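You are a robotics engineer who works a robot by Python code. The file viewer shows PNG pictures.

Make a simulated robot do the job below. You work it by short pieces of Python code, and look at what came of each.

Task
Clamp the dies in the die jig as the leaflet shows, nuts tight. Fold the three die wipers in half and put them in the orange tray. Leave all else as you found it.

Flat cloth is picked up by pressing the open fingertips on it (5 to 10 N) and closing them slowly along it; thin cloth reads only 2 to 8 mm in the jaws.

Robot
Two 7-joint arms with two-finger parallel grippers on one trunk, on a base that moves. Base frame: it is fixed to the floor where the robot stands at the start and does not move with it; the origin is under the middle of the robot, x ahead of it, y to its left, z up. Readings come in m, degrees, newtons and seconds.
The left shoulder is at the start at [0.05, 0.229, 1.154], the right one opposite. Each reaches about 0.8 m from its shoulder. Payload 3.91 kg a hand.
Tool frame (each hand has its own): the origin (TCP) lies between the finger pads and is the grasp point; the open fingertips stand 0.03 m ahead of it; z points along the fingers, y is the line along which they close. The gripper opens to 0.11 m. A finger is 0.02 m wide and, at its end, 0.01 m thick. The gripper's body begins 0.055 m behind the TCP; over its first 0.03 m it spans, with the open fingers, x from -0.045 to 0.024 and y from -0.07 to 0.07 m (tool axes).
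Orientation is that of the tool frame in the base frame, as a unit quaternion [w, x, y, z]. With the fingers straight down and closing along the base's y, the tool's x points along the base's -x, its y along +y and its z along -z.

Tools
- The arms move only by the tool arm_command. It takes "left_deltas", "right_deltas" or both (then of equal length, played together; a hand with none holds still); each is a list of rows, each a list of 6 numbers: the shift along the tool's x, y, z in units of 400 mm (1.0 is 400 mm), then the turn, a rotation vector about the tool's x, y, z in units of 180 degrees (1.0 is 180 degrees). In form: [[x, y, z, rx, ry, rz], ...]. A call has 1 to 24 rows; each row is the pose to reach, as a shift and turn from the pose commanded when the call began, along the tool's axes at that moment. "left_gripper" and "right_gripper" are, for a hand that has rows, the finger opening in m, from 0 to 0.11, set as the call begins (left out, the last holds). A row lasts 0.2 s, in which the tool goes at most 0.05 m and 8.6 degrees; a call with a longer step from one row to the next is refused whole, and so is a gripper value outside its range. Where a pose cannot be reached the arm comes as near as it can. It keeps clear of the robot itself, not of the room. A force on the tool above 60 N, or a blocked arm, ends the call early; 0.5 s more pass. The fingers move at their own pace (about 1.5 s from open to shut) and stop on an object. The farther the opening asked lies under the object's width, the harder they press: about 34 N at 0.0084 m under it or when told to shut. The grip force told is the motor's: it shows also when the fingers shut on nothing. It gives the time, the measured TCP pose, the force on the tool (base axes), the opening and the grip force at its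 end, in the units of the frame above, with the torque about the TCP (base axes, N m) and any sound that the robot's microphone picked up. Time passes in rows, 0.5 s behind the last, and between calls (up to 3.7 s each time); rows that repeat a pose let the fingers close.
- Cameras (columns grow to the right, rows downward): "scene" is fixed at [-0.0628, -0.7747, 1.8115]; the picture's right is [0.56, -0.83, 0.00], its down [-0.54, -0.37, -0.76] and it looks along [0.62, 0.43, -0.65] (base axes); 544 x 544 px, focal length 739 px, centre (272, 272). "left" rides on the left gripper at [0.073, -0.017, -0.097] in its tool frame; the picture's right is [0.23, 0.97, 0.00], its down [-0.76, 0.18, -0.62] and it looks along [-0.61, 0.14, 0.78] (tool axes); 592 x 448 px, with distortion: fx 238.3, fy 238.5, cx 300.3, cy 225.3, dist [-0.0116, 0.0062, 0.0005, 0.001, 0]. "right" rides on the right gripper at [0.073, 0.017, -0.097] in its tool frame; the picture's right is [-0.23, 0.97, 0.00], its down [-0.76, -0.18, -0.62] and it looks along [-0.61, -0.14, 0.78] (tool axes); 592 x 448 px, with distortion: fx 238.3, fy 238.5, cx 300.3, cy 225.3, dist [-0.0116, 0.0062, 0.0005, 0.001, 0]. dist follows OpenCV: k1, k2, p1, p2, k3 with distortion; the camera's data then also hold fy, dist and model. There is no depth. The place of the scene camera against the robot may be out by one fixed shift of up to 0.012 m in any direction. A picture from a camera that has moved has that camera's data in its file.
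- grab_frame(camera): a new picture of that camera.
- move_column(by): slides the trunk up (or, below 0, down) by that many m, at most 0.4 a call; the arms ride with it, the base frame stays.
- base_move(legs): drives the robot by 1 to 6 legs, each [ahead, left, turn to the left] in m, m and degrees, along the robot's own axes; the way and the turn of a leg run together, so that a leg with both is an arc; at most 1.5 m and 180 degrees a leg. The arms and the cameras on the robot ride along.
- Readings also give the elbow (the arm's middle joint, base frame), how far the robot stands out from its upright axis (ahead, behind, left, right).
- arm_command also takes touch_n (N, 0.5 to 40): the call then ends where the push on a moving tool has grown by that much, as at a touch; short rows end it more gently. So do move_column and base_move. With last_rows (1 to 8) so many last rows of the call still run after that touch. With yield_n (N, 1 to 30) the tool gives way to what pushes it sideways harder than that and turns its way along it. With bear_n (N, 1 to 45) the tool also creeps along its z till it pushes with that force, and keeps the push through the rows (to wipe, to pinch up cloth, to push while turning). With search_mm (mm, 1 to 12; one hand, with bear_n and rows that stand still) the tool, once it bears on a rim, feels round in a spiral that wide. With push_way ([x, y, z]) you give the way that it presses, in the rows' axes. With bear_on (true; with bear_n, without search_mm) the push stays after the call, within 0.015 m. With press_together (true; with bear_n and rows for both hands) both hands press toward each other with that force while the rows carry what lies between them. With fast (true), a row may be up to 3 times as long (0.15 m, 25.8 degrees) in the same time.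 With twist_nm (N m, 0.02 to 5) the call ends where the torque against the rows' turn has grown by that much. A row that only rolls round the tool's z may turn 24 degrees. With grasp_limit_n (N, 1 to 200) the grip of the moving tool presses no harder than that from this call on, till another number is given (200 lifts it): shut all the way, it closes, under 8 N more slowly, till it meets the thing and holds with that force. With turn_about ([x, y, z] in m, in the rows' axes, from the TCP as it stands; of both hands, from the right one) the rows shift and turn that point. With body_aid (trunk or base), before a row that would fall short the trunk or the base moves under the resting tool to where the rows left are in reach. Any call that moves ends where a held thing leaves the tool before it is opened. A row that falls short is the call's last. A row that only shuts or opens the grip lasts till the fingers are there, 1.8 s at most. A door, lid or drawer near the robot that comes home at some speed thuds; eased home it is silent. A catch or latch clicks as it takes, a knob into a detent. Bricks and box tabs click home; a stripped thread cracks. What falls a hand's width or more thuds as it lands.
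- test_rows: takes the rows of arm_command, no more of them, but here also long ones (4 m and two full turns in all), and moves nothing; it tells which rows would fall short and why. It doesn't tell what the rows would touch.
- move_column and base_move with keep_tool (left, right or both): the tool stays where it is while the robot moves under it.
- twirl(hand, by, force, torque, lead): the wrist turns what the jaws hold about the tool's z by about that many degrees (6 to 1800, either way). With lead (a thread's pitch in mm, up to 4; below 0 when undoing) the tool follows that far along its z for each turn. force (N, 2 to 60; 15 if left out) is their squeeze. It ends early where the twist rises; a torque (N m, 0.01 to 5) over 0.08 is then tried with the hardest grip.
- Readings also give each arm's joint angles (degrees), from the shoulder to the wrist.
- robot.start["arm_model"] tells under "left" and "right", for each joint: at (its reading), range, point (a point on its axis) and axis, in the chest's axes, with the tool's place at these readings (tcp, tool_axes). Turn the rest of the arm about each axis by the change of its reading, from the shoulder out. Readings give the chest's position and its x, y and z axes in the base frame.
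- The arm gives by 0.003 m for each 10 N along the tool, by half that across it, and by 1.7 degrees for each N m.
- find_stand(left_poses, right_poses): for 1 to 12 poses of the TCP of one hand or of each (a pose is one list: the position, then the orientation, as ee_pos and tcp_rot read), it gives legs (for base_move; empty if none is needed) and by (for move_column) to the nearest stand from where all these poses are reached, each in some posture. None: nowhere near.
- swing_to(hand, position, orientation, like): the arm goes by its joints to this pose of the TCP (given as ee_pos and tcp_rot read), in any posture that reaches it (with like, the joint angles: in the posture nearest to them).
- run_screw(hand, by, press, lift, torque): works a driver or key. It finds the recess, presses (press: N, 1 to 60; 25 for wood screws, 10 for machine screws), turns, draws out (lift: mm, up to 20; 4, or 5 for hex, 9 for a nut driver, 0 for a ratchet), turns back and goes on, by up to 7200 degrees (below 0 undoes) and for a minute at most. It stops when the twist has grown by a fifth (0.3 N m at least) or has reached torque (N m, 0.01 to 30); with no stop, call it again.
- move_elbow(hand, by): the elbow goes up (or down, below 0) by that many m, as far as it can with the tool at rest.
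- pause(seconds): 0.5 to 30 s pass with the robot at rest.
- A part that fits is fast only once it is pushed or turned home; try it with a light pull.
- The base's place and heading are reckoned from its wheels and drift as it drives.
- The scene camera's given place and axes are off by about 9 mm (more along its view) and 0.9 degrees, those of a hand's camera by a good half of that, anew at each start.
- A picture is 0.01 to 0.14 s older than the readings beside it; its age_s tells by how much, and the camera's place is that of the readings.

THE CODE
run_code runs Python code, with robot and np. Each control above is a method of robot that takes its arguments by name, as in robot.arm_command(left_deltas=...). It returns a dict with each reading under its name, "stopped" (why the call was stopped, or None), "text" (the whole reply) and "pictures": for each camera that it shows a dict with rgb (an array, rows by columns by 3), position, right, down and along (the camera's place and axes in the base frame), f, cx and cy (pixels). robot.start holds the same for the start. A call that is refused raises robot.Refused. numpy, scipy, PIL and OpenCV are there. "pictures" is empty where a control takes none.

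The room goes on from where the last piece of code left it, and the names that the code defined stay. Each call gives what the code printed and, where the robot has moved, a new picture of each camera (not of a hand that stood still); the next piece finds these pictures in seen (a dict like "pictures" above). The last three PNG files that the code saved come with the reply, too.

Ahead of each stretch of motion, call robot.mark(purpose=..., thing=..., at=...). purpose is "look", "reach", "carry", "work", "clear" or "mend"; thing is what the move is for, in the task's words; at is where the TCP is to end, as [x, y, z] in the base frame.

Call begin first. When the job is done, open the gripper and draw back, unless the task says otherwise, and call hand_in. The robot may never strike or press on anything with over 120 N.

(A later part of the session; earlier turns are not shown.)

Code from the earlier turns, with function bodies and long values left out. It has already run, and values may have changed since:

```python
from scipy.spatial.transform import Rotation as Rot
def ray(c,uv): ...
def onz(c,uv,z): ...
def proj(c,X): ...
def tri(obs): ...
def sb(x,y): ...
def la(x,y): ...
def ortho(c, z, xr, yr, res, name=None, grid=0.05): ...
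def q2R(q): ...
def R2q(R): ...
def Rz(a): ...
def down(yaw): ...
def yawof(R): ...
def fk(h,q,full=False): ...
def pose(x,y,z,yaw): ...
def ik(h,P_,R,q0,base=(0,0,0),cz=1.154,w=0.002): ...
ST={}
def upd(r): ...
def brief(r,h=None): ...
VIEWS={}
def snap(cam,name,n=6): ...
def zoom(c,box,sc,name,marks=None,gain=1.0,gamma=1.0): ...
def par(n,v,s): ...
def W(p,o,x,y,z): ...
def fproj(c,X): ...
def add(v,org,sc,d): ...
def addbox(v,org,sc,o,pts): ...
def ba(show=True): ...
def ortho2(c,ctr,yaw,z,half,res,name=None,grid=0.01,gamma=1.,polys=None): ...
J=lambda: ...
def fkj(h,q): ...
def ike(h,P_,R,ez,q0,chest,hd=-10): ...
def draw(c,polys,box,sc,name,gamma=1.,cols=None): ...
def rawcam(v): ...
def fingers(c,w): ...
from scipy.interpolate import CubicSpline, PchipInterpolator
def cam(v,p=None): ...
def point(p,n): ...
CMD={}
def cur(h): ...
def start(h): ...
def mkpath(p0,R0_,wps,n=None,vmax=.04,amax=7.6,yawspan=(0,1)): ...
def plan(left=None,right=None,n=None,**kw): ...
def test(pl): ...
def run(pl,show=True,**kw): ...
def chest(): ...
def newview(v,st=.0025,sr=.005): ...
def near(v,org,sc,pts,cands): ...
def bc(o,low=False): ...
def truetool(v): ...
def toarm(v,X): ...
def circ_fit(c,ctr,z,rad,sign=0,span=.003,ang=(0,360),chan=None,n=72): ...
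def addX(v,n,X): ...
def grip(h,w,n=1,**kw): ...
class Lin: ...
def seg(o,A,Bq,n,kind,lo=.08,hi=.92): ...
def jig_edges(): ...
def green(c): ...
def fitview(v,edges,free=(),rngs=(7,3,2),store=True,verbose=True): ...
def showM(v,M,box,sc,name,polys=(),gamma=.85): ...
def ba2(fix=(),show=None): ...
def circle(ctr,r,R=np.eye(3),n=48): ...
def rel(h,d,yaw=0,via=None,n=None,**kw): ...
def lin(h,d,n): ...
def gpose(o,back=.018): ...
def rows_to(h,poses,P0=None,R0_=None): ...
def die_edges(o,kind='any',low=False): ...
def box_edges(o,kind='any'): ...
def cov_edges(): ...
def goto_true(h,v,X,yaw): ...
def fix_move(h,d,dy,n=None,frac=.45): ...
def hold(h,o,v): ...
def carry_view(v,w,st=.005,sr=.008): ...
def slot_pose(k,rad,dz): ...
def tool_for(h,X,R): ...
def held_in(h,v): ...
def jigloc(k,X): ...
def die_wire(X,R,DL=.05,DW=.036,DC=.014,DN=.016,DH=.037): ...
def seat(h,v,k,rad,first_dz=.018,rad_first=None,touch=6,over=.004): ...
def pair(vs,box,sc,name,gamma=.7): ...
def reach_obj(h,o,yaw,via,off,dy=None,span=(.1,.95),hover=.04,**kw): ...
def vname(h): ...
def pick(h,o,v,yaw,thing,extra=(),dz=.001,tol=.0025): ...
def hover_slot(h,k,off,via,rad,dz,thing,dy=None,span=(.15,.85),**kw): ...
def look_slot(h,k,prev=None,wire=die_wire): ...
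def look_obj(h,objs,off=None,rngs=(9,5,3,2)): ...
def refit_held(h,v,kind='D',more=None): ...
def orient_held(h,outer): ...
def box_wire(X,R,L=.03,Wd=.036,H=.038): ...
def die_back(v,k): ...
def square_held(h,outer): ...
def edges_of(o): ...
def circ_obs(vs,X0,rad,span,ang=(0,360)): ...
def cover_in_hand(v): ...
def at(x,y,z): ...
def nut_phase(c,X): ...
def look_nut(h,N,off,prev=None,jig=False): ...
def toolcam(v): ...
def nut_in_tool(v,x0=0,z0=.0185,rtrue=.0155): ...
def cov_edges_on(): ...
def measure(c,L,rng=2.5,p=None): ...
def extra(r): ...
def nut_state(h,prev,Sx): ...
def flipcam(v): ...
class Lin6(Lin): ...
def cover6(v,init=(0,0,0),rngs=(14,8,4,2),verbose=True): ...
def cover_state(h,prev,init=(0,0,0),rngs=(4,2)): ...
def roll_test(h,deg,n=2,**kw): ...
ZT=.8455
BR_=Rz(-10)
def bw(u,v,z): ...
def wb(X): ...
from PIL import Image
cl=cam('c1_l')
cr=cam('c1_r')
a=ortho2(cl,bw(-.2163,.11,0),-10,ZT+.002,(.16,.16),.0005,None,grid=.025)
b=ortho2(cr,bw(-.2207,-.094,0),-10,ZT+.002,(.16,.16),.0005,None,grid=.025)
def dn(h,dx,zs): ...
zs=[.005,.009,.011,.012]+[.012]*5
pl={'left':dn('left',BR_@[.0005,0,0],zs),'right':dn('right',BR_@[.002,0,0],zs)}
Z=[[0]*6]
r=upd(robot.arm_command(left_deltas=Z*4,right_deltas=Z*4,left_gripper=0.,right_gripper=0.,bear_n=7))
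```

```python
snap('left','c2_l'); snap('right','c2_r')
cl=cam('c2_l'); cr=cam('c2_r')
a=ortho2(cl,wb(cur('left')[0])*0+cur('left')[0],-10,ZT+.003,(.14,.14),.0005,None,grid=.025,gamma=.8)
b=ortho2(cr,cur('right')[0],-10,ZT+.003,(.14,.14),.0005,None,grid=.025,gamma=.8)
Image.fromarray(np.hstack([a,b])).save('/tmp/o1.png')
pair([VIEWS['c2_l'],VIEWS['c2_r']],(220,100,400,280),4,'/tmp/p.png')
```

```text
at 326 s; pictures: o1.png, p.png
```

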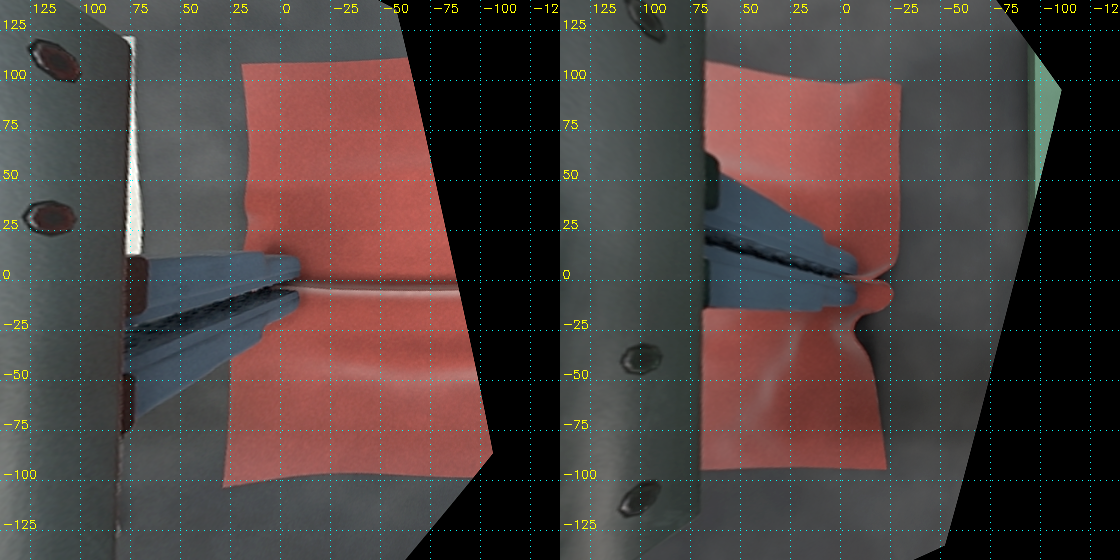

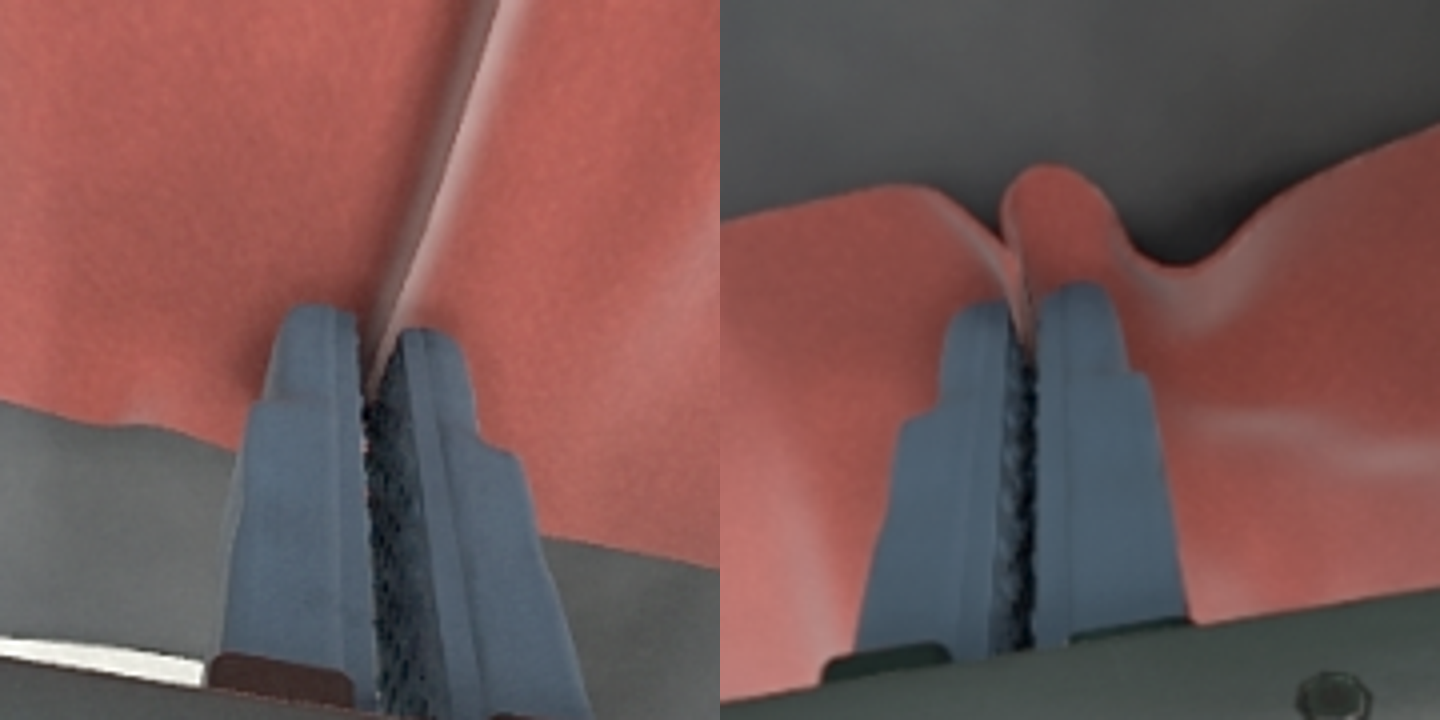

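```python
pL=wb(cur('left')[0]); pR=wb(cur('right')[0]); print(pL,pR)
vl,vr=pL[1],pR[1]
def up(p,uend,z=1.075): return [bw(p[0]+.002,p[1],0.94),bw(p[0]+.03,p[1],1.01),bw(p[0]+.10,p[1],1.06),bw(uend,p[1],z)]
pl=plan(left=dict(p=up(pL,-0.02),R=down(80),span=(.4,1)),right=dict(p=up(pR,-0.02),R=down(80),span=(.4,1)),vmax=.025)
t=test(pl)
```

```text
[-0.2177  0.1086  0.8793] [-0.2187 -0.0935  0.8782]
15 rows: every row is in reach
at 326 s; pictures: scene
```

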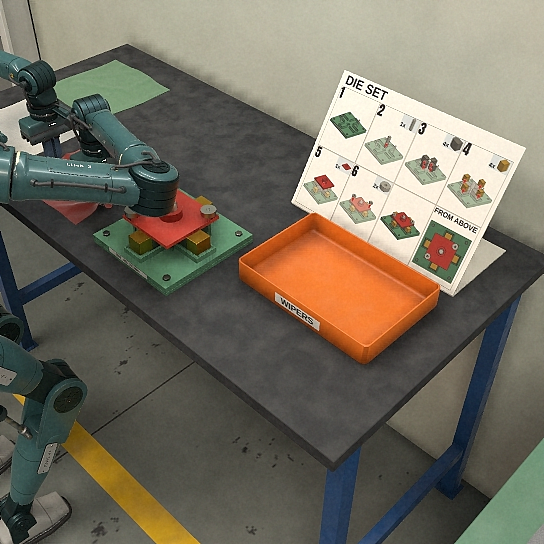

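```python
robot.mark(purpose='carry',thing='red die wiper',at=[float(x) for x in bw(0.0,-0.532,1.0)])
r=run(pl)
snap('scene','c3_s'); zoom(VIEWS['c3_s'],(0,0,272,272),4,'/tmp/z.png')
```

```text
left off by [ 0.0012  0.0003 -0.0032]
  right off by [ 0.001  -0.0013 -0.0042]
t=329.8 stop=None
 left pos [1.0504, 0.4107, 1.0718] yaw 79.7 F [0.1, 0.2, -1.2] T [-0.04, 0.04, -0.02] w 0.0022 grip 33.7 q [97.4, 13.9, -81.2, 56.0, -90.0, 102.6, -47.6]
t=329.8 stop=None
 right pos [1.0151, 0.2101, 1.0708] yaw 79.7 F [0.4, -0.1, 0.2] T [0.01, 0.06, 0.0] w 0.0032 grip 10.1 q [98.0, 13.9, -82.7, 55.4, -88.9, 102.5, 132.5]
at 330 s; pictures: scene, right, left, z.png
```

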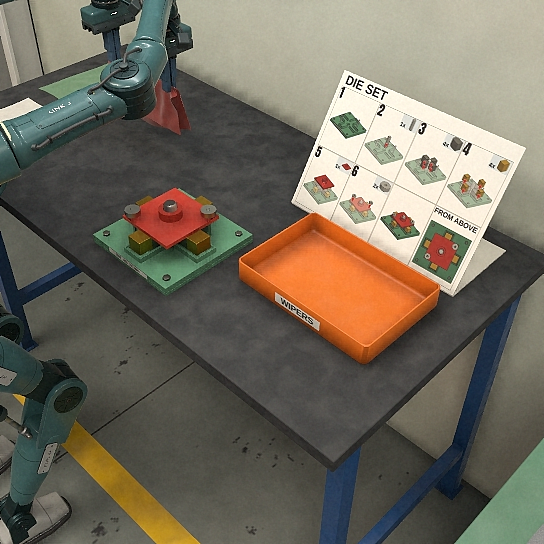

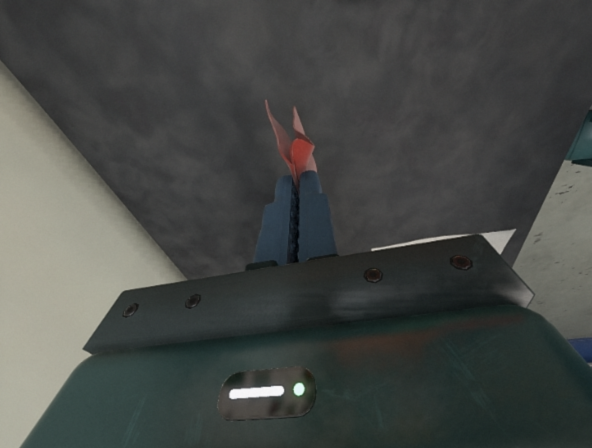

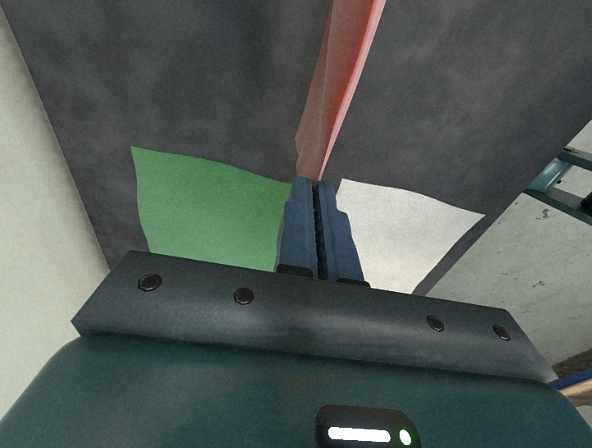

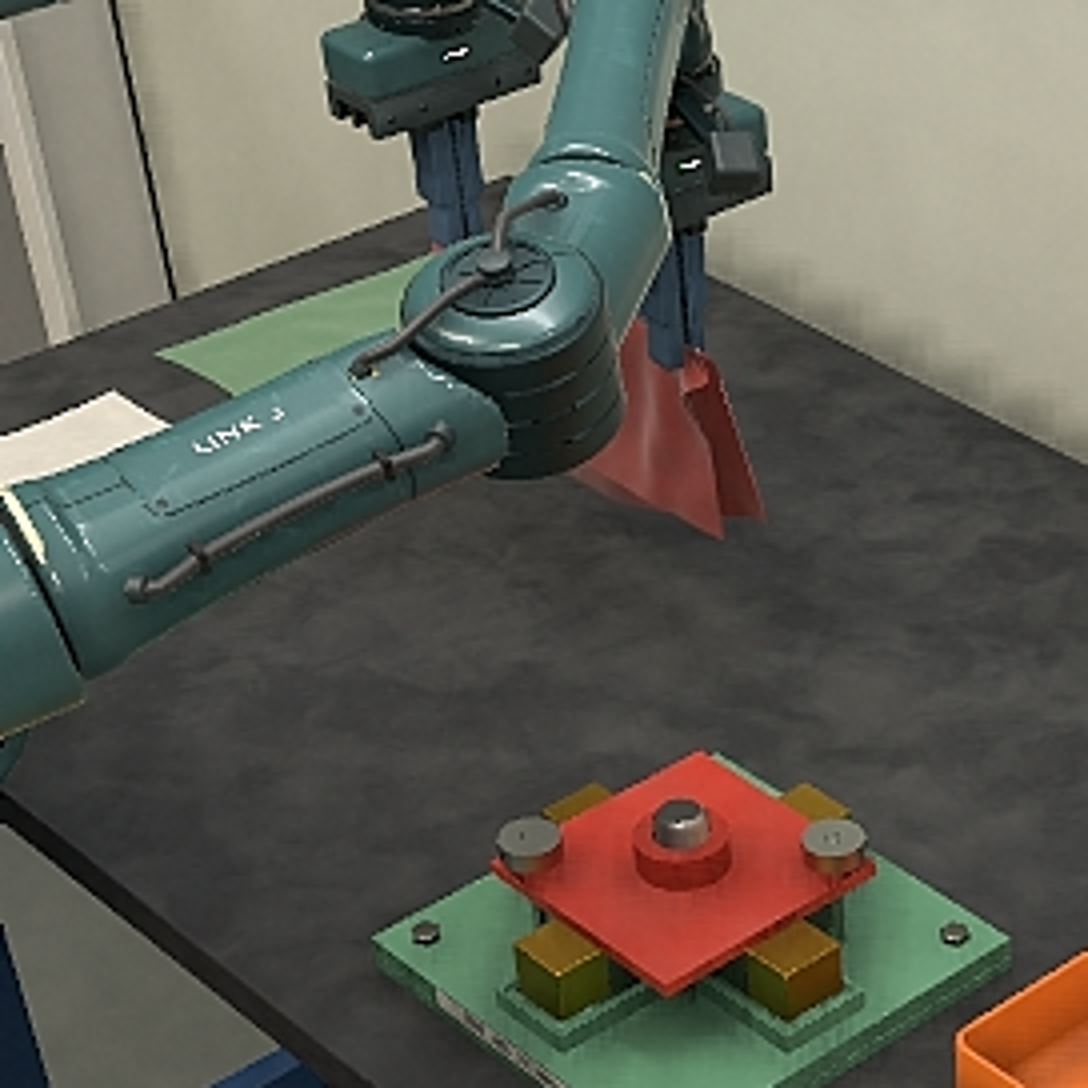

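```python
snap('left','c3_l'); snap('right','c3_r')
cs=cam('c3_s'); cr=cam('c3_r'); cl=cam('c3_l')
for a,b in [((180.5,135),(294,106)),((191.5,130.5),(265.5,99))]:
    X=tri([(cs,np.array(a)),(cr,np.array(b))]); print(X, wb(X[0] if isinstance(X,tuple) else X))
print(wb(cur('right')[0]),wb(cur('left')[0]))
for z in (.75,.85,.95): print(z,wb(onz(cs,np.array((543,451)),z)).round(3),wb(onz(cs,np.array((463,543)),z)).round(3))
a=ortho2(cl,bw(-.05,.3,0),-10,ZT+.003,(.35,.25),.0008,'/tmp/o1.png',grid=.05)
```

```text
(array([1.0076, 0.1867, 0.944 ]), [np.float64(0.0020795297457445235), np.float64(0.0020795297457444845)]) [-0.022  -0.1189  0.944 ]
(array([1.0264, 0.1704, 0.9522]), [np.float64(0.0016928509886837604), np.float64(0.0016928509886837844)]) [-0.0007 -0.1317  0.9522]
[-0.0188 -0.0946  1.0708] [-0.0188  0.1091  1.0718]
0.75 [-0.051 -1.079  0.75 ] [-0.289 -1.075  0.75 ]
0.85 [-0.132 -1.095  0.85 ] [-0.348 -1.092  0.85 ]
0.95 [-0.213 -1.112  0.95 ] [-0.406 -1.109  0.95 ]
at 331 s; pictures: o1.png
```

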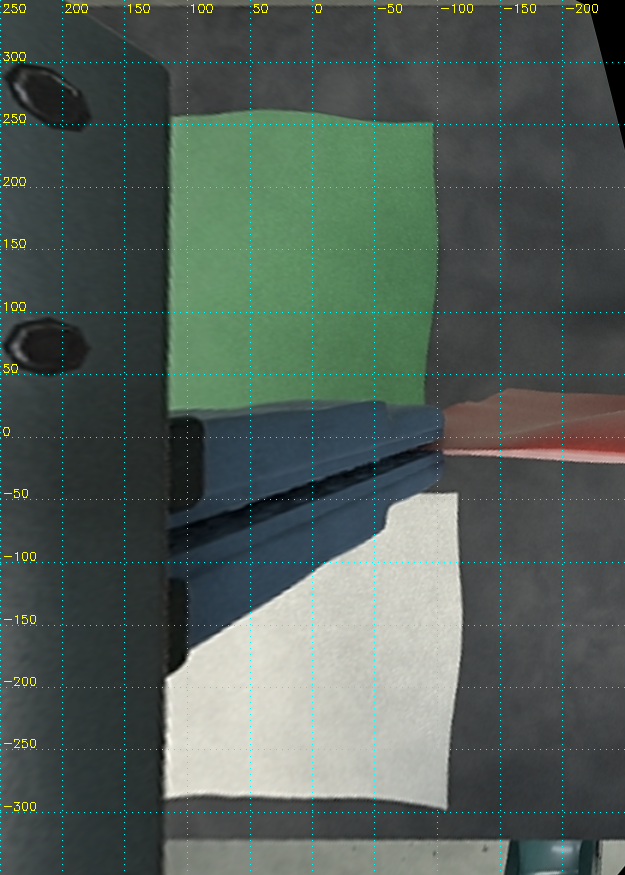

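```python
print(list(VIEWS.keys())[:20], ST['stands out'])
Image.fromarray(np.vstack([VIEWS['R0']['rgb'],VIEWS['R1']['rgb']])).resize((888,1344)).save('/tmp/p.png')
a=ortho2(cam('R0'),bw(-.5,-.9,0),-10,.85,(.8,.8),.002,'/tmp/o1.png',grid=.1)
```

```text
['L0', 'R0', 'L1', 'R1', 'sc1', 'L2', 'R2', 'sc2', 'sc0', 'Tleft', 'Tright', 'R3', 'R4', 'L3', 'R5', 'R6', 'R7', 'R8', 'L4', 'sc3'] [0.64, 0.3, 0.35, 0.35]
at 331 s; pictures: p.png, o1.png
```

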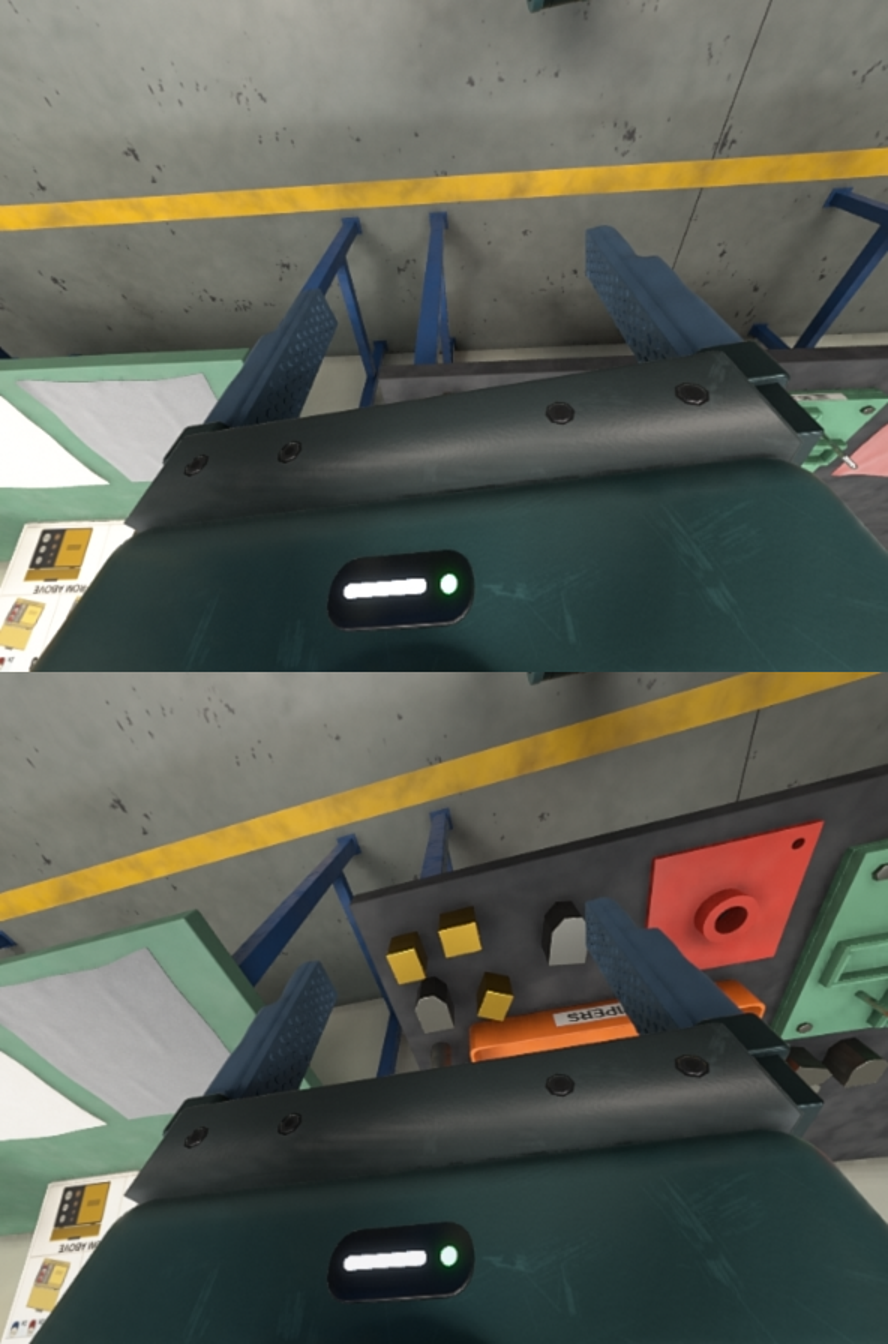

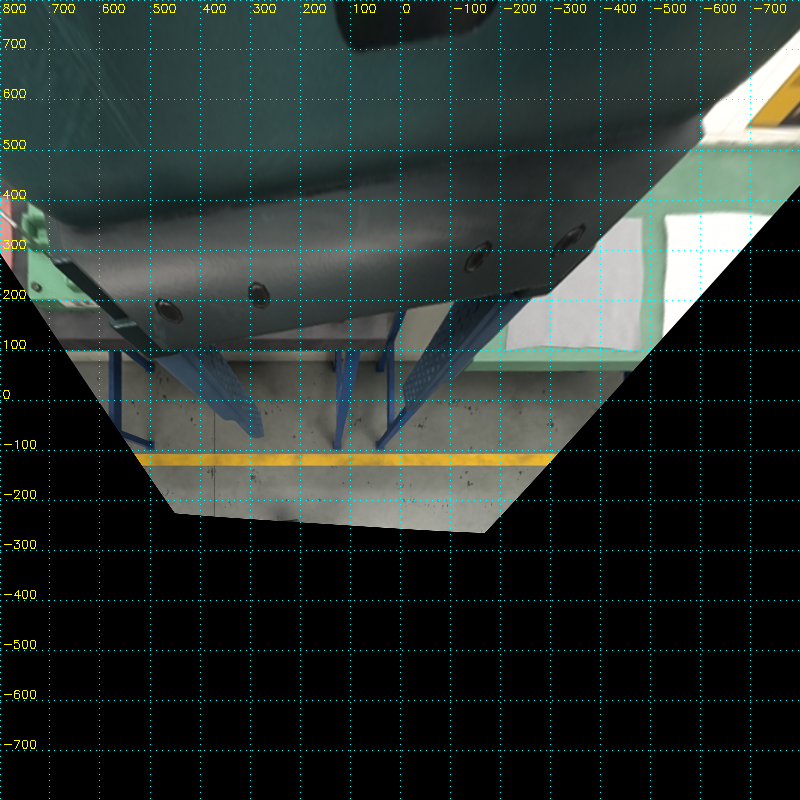

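```python
mid=(wb(cur('left')[0])+wb(cur('right')[0]))/2
dv=-0.6335-mid[1]; print(dv)
r=upd(robot.base_move(legs=[[0.0,float(dv),0.0]])); CMD.clear(); brief(r)
print(wb(cur('left')[0]),wb(cur('right')[0]),wb(chest()),ST['robot x, y, heading'])
snap('left','c4_l'); snap('right','c4_r'); snap('scene','c4_s')
cs=cam('c4_s'); cr=cam('c4_r'); cl=cam('c4_l')
a=ortho2(cl,bw(-.083,-.6335,0),-10,.896,(.16,.22),.0007,None,grid=.05)
b=ortho2(cr,bw(-.083,-.6335,0),-10,.896,(.16,.22),.0007,None,grid=.05)
Image.fromarray(np.hstack([a,b])).save('/tmp/o1.png')
```

```text
-0.6407465695665724
t=336.8 stop=None
 left pos [0.945, -0.2023, 1.0719] yaw 80.0 F [0.3, 0.2, -0.8] T [-0.02, 0.05, -0.02] w 0.0022 grip 33.5 q [97.4, 13.9, -81.2, 56.0, -90.0, 102.6, -47.6]
 right pos [0.9099, -0.4032, 1.0709] yaw 79.9 F [0.1, -0.1, -0.1] T [0.01, 0.02, 0.02] w 0.0032 grip 9.6 q [98.0, 13.9, -82.7, 55.6, -88.9, 102.5, 132.6]
[-0.0162 -0.5129  1.0719] [-0.0159 -0.7168  1.0709] [-0.598  -0.6155  1.153 ] [0.3547, -0.2026, -9.7]
at 337 s; pictures: scene, right, left, o1.png
```

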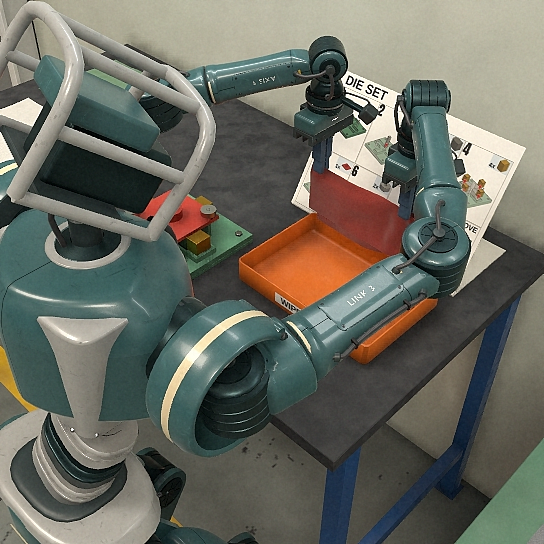

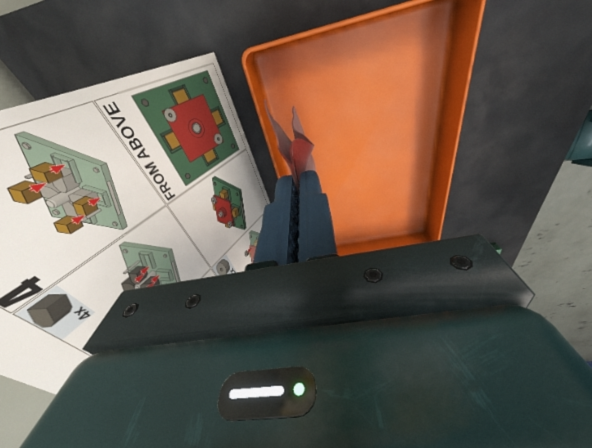

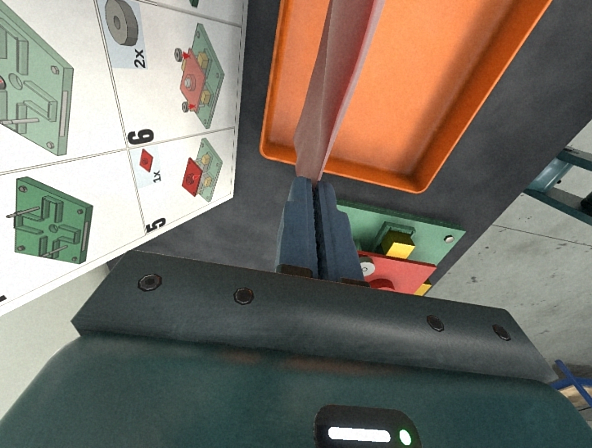

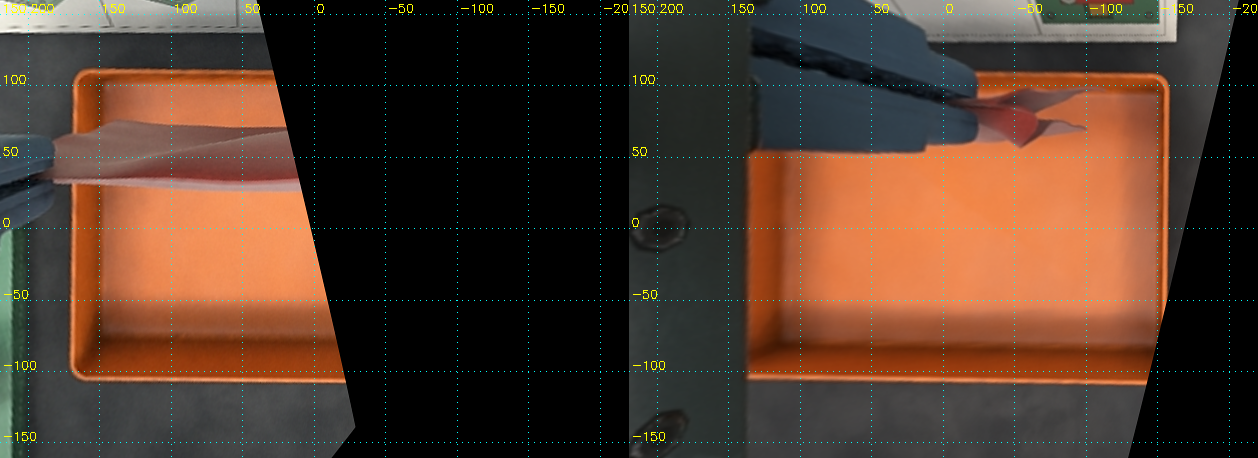

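```python
def tiltR(t,yaw=80): return BR_@Rot.from_rotvec([0,-np.radians(t),0]).as_matrix()@BR_.T@down(yaw)
def tips(h):
    p,R=start(h); return wb(p+.03*R[:,2])
def tilt_of(h):
    z=BR_.T@start(h)[1][:,2]; return np.degrees(np.arctan2(z[0],-z[2]))
def sweep(W,step=.022,amax=6.,ein=True,eout=True):
    """W: {h: [(u,v,z,tilt,speed factor)...]} fingertip waypoints in the bench frame, from where the hand is"""
    sp={}
    for h,w in W.items():
        sp[h]=np.array([list(tips(h))+[tilt_of(h),w[0][4]]]+[list(x) for x in w],float)
    A=np.mean(list(sp.values()),0); d=np.r_[0,np.cumsum(np.maximum(np.linalg.norm(np.diff(A[:,:3],axis=0),axis=1),1e-4))]; d/=d[-1]
    u=np.linspace(0,1,500); F={h:PchipInterpolator(d,sp[h]) for h in sp}
    c=np.max([np.maximum(np.linalg.norm(np.diff(F[h](u)[:,:3],axis=0),axis=1)/(step*F[h](u)[1:,4]),np.abs(np.diff(F[h](u)[:,3]))/amax) for h in sp],0)
    c=np.r_[0,np.cumsum(c+1e-9)]; N=1
    def ease(N):
        v=np.ones(N)
        if N>=4 and ein: v[0]=.5
        if N>=4 and eout: v[-1]=.35; v[-2]=.75
        return v
    while ease(N).sum()<c[-1]: N+=1
    t=np.cumsum(ease(N)); uu=np.interp(t/t[-1]*c[-1],c,u); out={}
    for h in sp:
        out[h]=[]
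        for x in F[h](uu):
            R=tiltR(x[3]); out[h].append((bw(*x[:3])-.03*R[:,2],R))
    return out
def layplan(uc,vc,zf,L=.097,tl=25):
    half=(tips('left')[1]-tips('right')[1])/2; u0=uc+.070; z0=zf+L+.003
    prof=[(0.002,.030,0,1.5),(-.004,.004,1,1.1),(-.027,-.011,5,1),(-.052,-.029,11,1),(-.077,-.052,17,1),(-.099,-.075,22,1),(-.111,-L+.011,tl,.8)]
    return sweep({h:[(u0+a,vc+s*half,z0+b,t,k) for a,b,t,k in prof] for h,s in(('left',1),('right',-1))})
pl=layplan(-.0815,-.6275,ZT+.003)
for p,R in pl['right']: print(wb(p+.03*R[:,2]).round(3))
t=test(pl)
```

```text
[-0.012 -0.722  1.026]
[-0.01  -0.728  0.996]
[-0.011 -0.73   0.965]
[-0.024 -0.73   0.945]
[-0.043 -0.73   0.935]
[-0.06  -0.73   0.922]
[-0.076 -0.73   0.908]
[-0.092 -0.73   0.893]
[-0.106 -0.73   0.878]
[-0.118 -0.73   0.867]
[-0.123 -0.73   0.862]
11 rows: every row is in reach
at 337 s; pictures: scene
```

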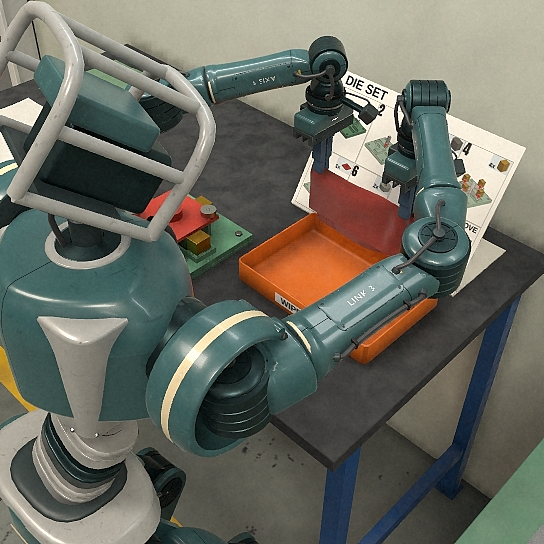

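```python
robot.mark(purpose='carry',thing='red die wiper',at=[float(x) for x in pl['left'][-1][0]])
r=run(pl); print(ST['left_elbow'],ST['right_elbow'])
snap('left','c5_l'); snap('right','c5_r'); snap('scene','c5_s')
zoom(VIEWS['c5_s'],(220,170,460,380),4,'/tmp/z.png')
```

```text
t=339.5 stop=None
 left pos [0.8254, -0.1948, 0.8899] yaw 79.9 F [0.1, -0.1, -0.1] T [-0.01, 0.06, -0.01] w 0.0022 grip 33.6 q [79.3, 32.6, -95.1, 112.4, -127.4, 80.3, -5.8]
t=339.5 stop=None
 right pos [0.7894, -0.3956, 0.8898] yaw 80.1 F [0.3, -1.2, -0.1] T [0.14, 0.04, 0.07] w 0.0032 grip 9.6 q [78.9, 37.6, -94.8, 114.9, -127.9, 79.1, 172.3]
[0.7312, 0.117, 1.1011] [0.5841, -0.6512, 1.1022]
at 340 s; pictures: scene, right, left, z.png
```

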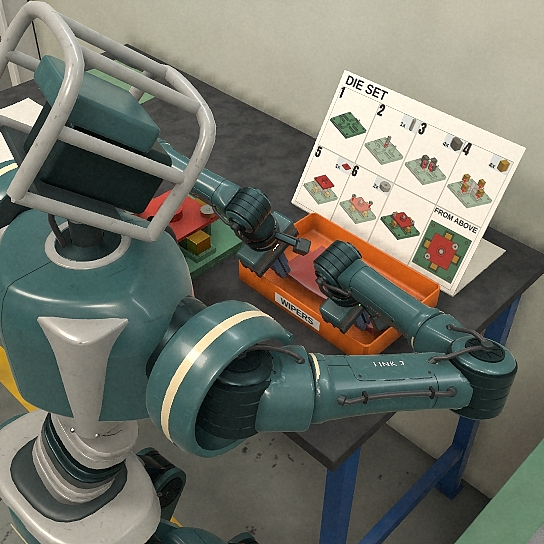

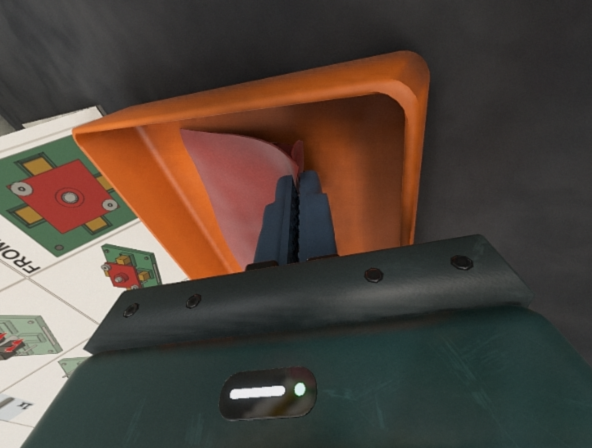

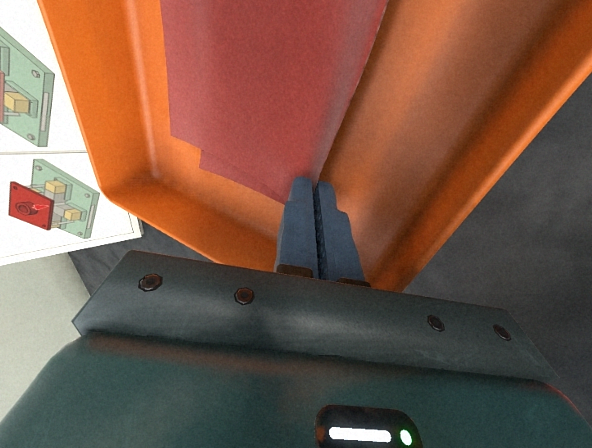

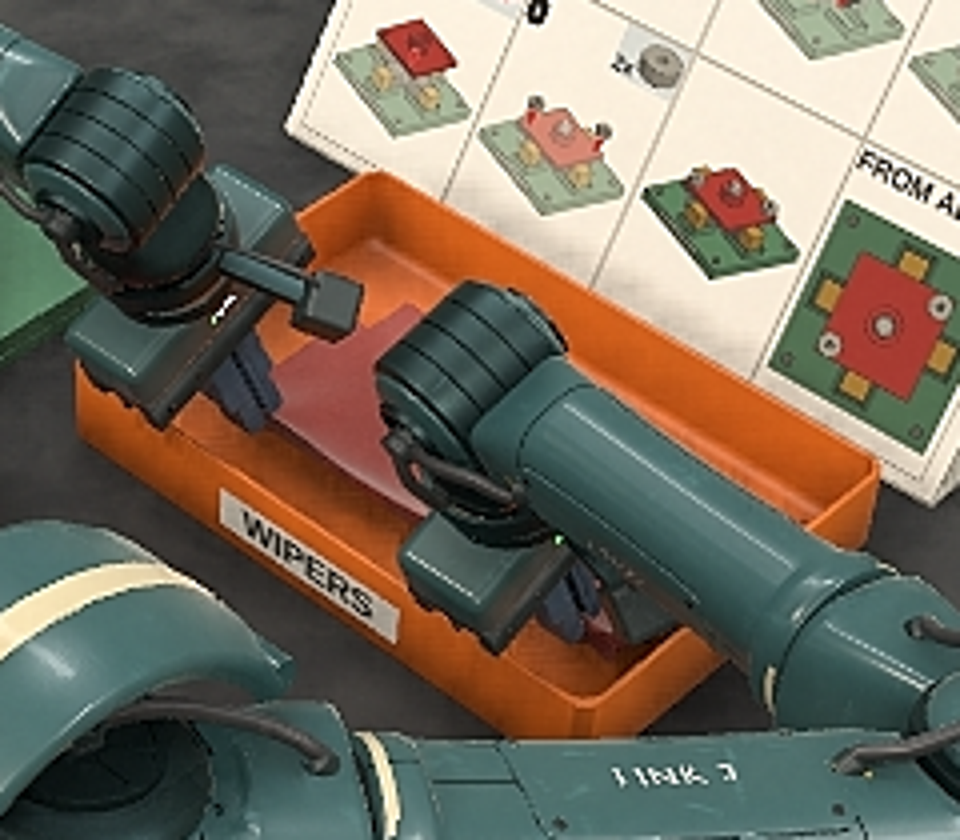

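```python
cs=cam('c5_s'); cr=cam('c5_r'); cl=cam('c5_l')
a=ortho2(cl,bw(-.0815,-.6275,0),-10,ZT+.007,(.12,.17),.0005,None,grid=.025,gamma=.8)
b=ortho2(cr,bw(-.0815,-.6275,0),-10,ZT+.007,(.12,.17),.0005,None,grid=.025,gamma=.8)
Image.fromarray(np.hstack([a,b])).save('/tmp/o1.png')
pair([VIEWS['c5_l'],VIEWS['c5_r']],(150,90,350,270),3.5,'/tmp/p.png')
```

```text
at 340 s; pictures: o1.png, p.png
```

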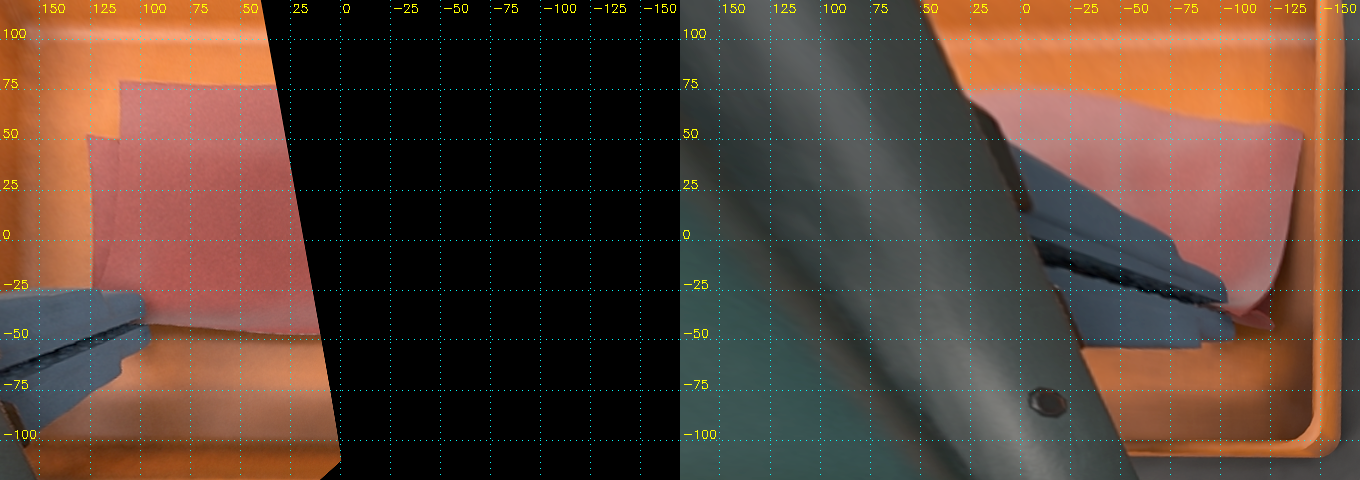

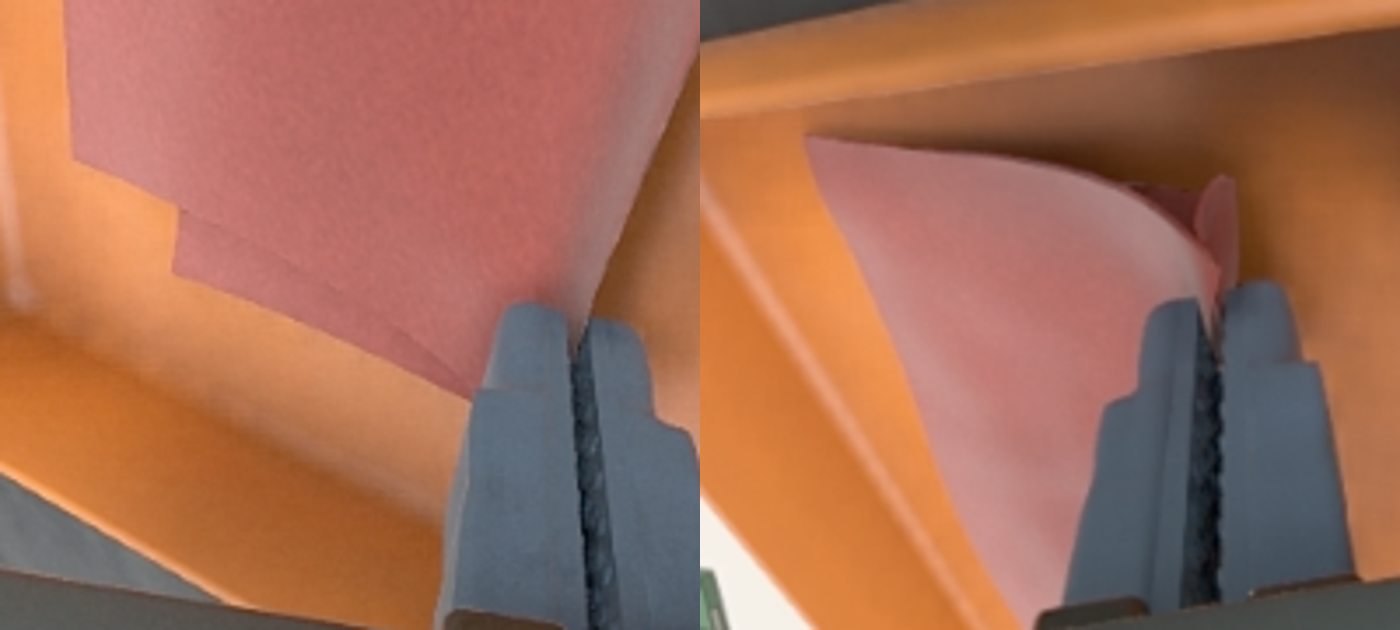

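```python
snap('scene','c5_s',n=12)
zoom(VIEWS['c5_s'],(275,225,345,295),12,'/tmp/z.png',gamma=.8)
zoom(VIEWS['c4_s'],(295,155,435,265),8,'/tmp/z2.png',gamma=.7)
zoom(VIEWS['c4_l'],(270,90,370,200),8,'/tmp/z3.png',gamma=.7)
```

```text
at 340 s; pictures: z.png, z2.png, z3.png
```

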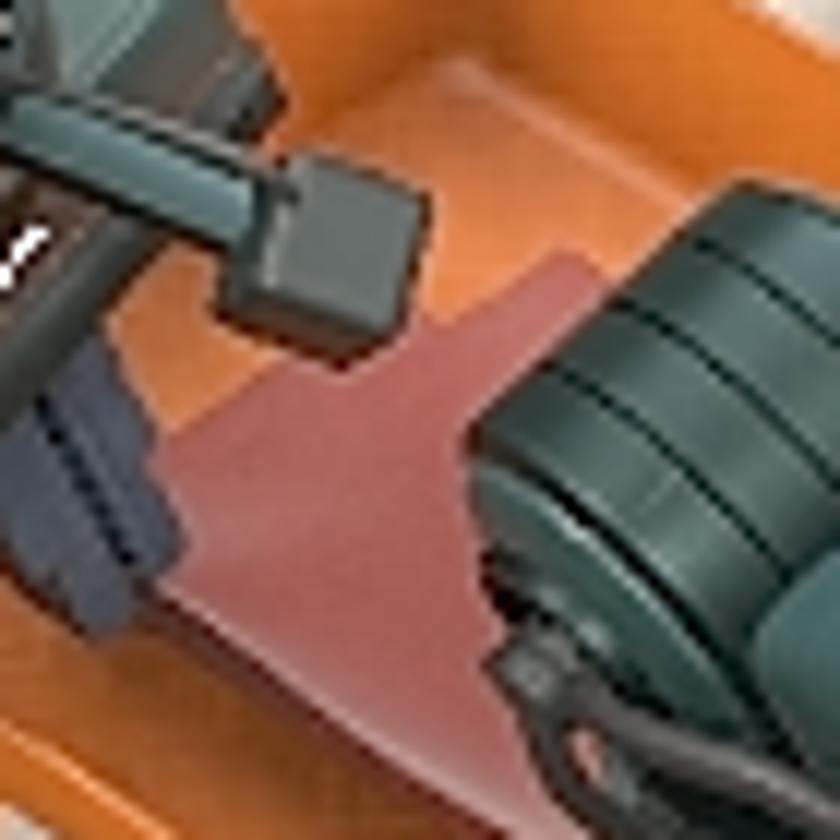

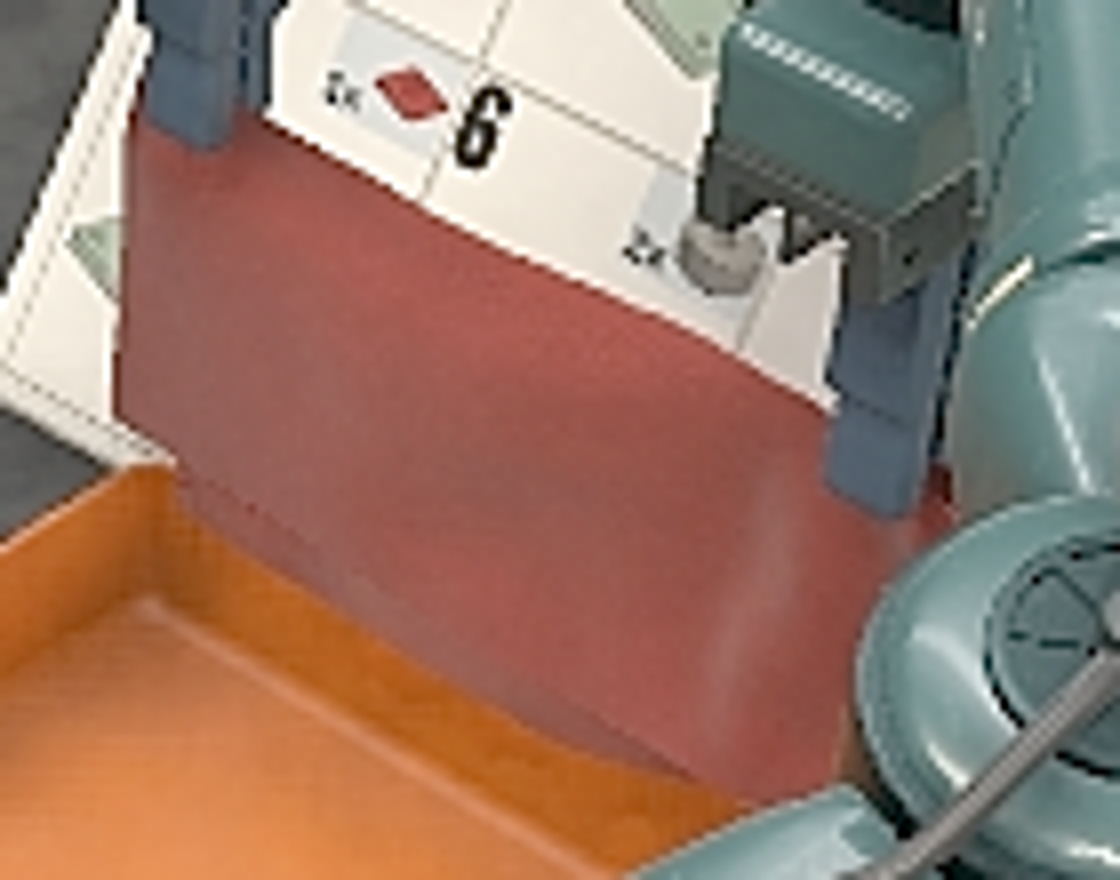

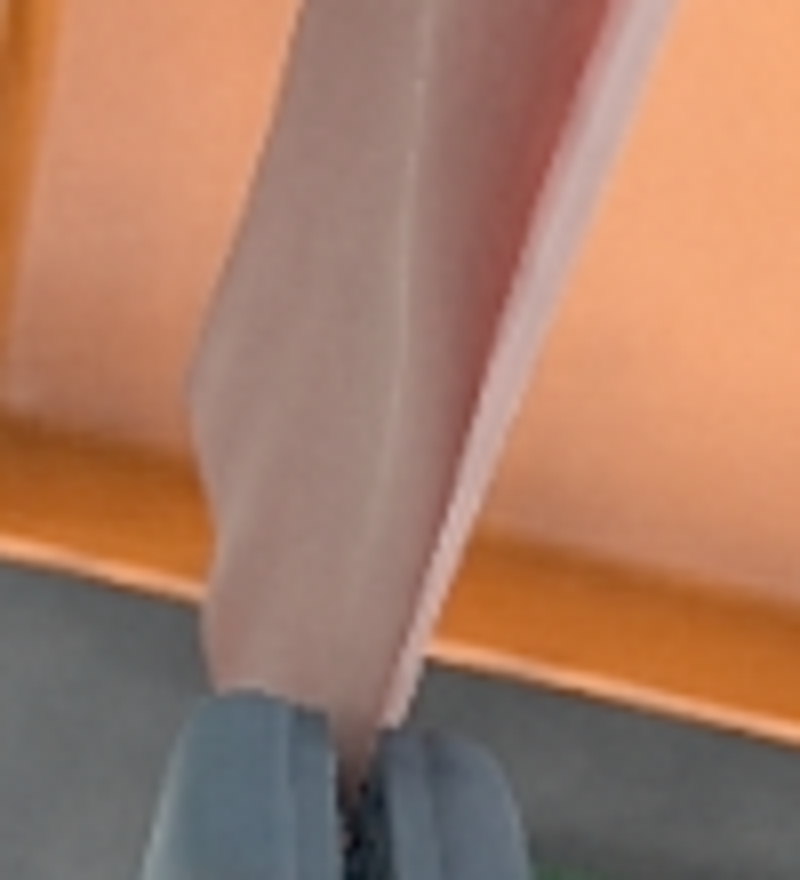

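```python
cs=cam('c5_s')
for nm,a,b in [('top',(275+565/12,225+245/12),(150+73/3.5,90+158/3.5)),('bot',(275+420/12,225+312/12),(150+173/3.5,90+272/3.5))]:
    X,e=tri([(cs,np.array(a)),(cl,np.array(b))]); print(nm,(wb(X)-[-.0815,-.6275,ZT]).round(4),np.round(e,4),(wb(onz(cs,np.array(a),ZT+.007))-[-.0815,-.6275,ZT]).round(4))
```

```text
top [ 0.1038  0.1222 -0.0166] [0.0022 0.0022] [0.079  0.1018 0.007 ]
bot [ 0.2945  0.3137 -0.2556] [0.0047 0.0047] [0.0485 0.1073 0.007 ]
at 340 s; pictures: none, as the robot has not moved
```

```python
W={h:[(tips(h)[0]-.010,tips(h)[1],tips(h)[2]+.012,22,.7),(tips(h)[0]-.021,tips(h)[1],tips(h)[2]+.042,12,.8)] for h in('left','right')}
pl=sweep(W)
pl={h:[start(h)]+ps for h,ps in pl.items()}
for p,R in pl['right']: print(wb(p+.03*R[:,2]).round(3))
t=test(pl)
if 'every row' in t:
    robot.mark(purpose='clear',thing='red die wiper',at=[float(x) for x in pl['left'][-1][0]])
    r=run(pl,left_gripper=.026,right_gripper=.026)
    snap('left','c6_l'); snap('right','c6_r'); snap('scene','c6_s')
    cs=cam('c6_s'); cr=cam('c6_r'); cl=cam('c6_l')
    a=ortho2(cl,bw(-.0815,-.6275,0),-10,ZT+.007,(.12,.17),.0005,None,grid=.025,gamma=.8)
    b=ortho2(cr,bw(-.0815,-.6275,0),-10,ZT+.007,(.12,.17),.0005,None,grid=.025,gamma=.8)
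    Image.fromarray(np.hstack([a,b])).save('/tmp/o1.png')
```

```text
[-0.123 -0.73   0.862]
[-0.127 -0.73   0.867]
[-0.134 -0.73   0.878]
[-0.14 -0.73  0.89]
[-0.143 -0.73   0.9  ]
[-0.144 -0.73   0.905]
6 rows: every row is in reach
t=341.6 stop=None
 left pos [0.811, -0.1921, 0.9331] yaw 80.0 F [0.4, 0.0, -0.7] T [-0.01, 0.02, -0.01] w 0.0263 grip 0.0 q [83.6, 32.1, -88.8, 109.0, -107.5, 87.0, -13.1]
t=341.6 stop=None
 right pos [0.7757, -0.393, 0.9338] yaw 80.0 F [0.5, -0.8, 0.1] T [0.1, 0.07, 0.02] w 0.0259 grip 0.1 q [83.4, 36.9, -88.4, 111.4, -107.3, 86.3, 164.9]
at 342 s; pictures: scene, right, left, o1.png
```

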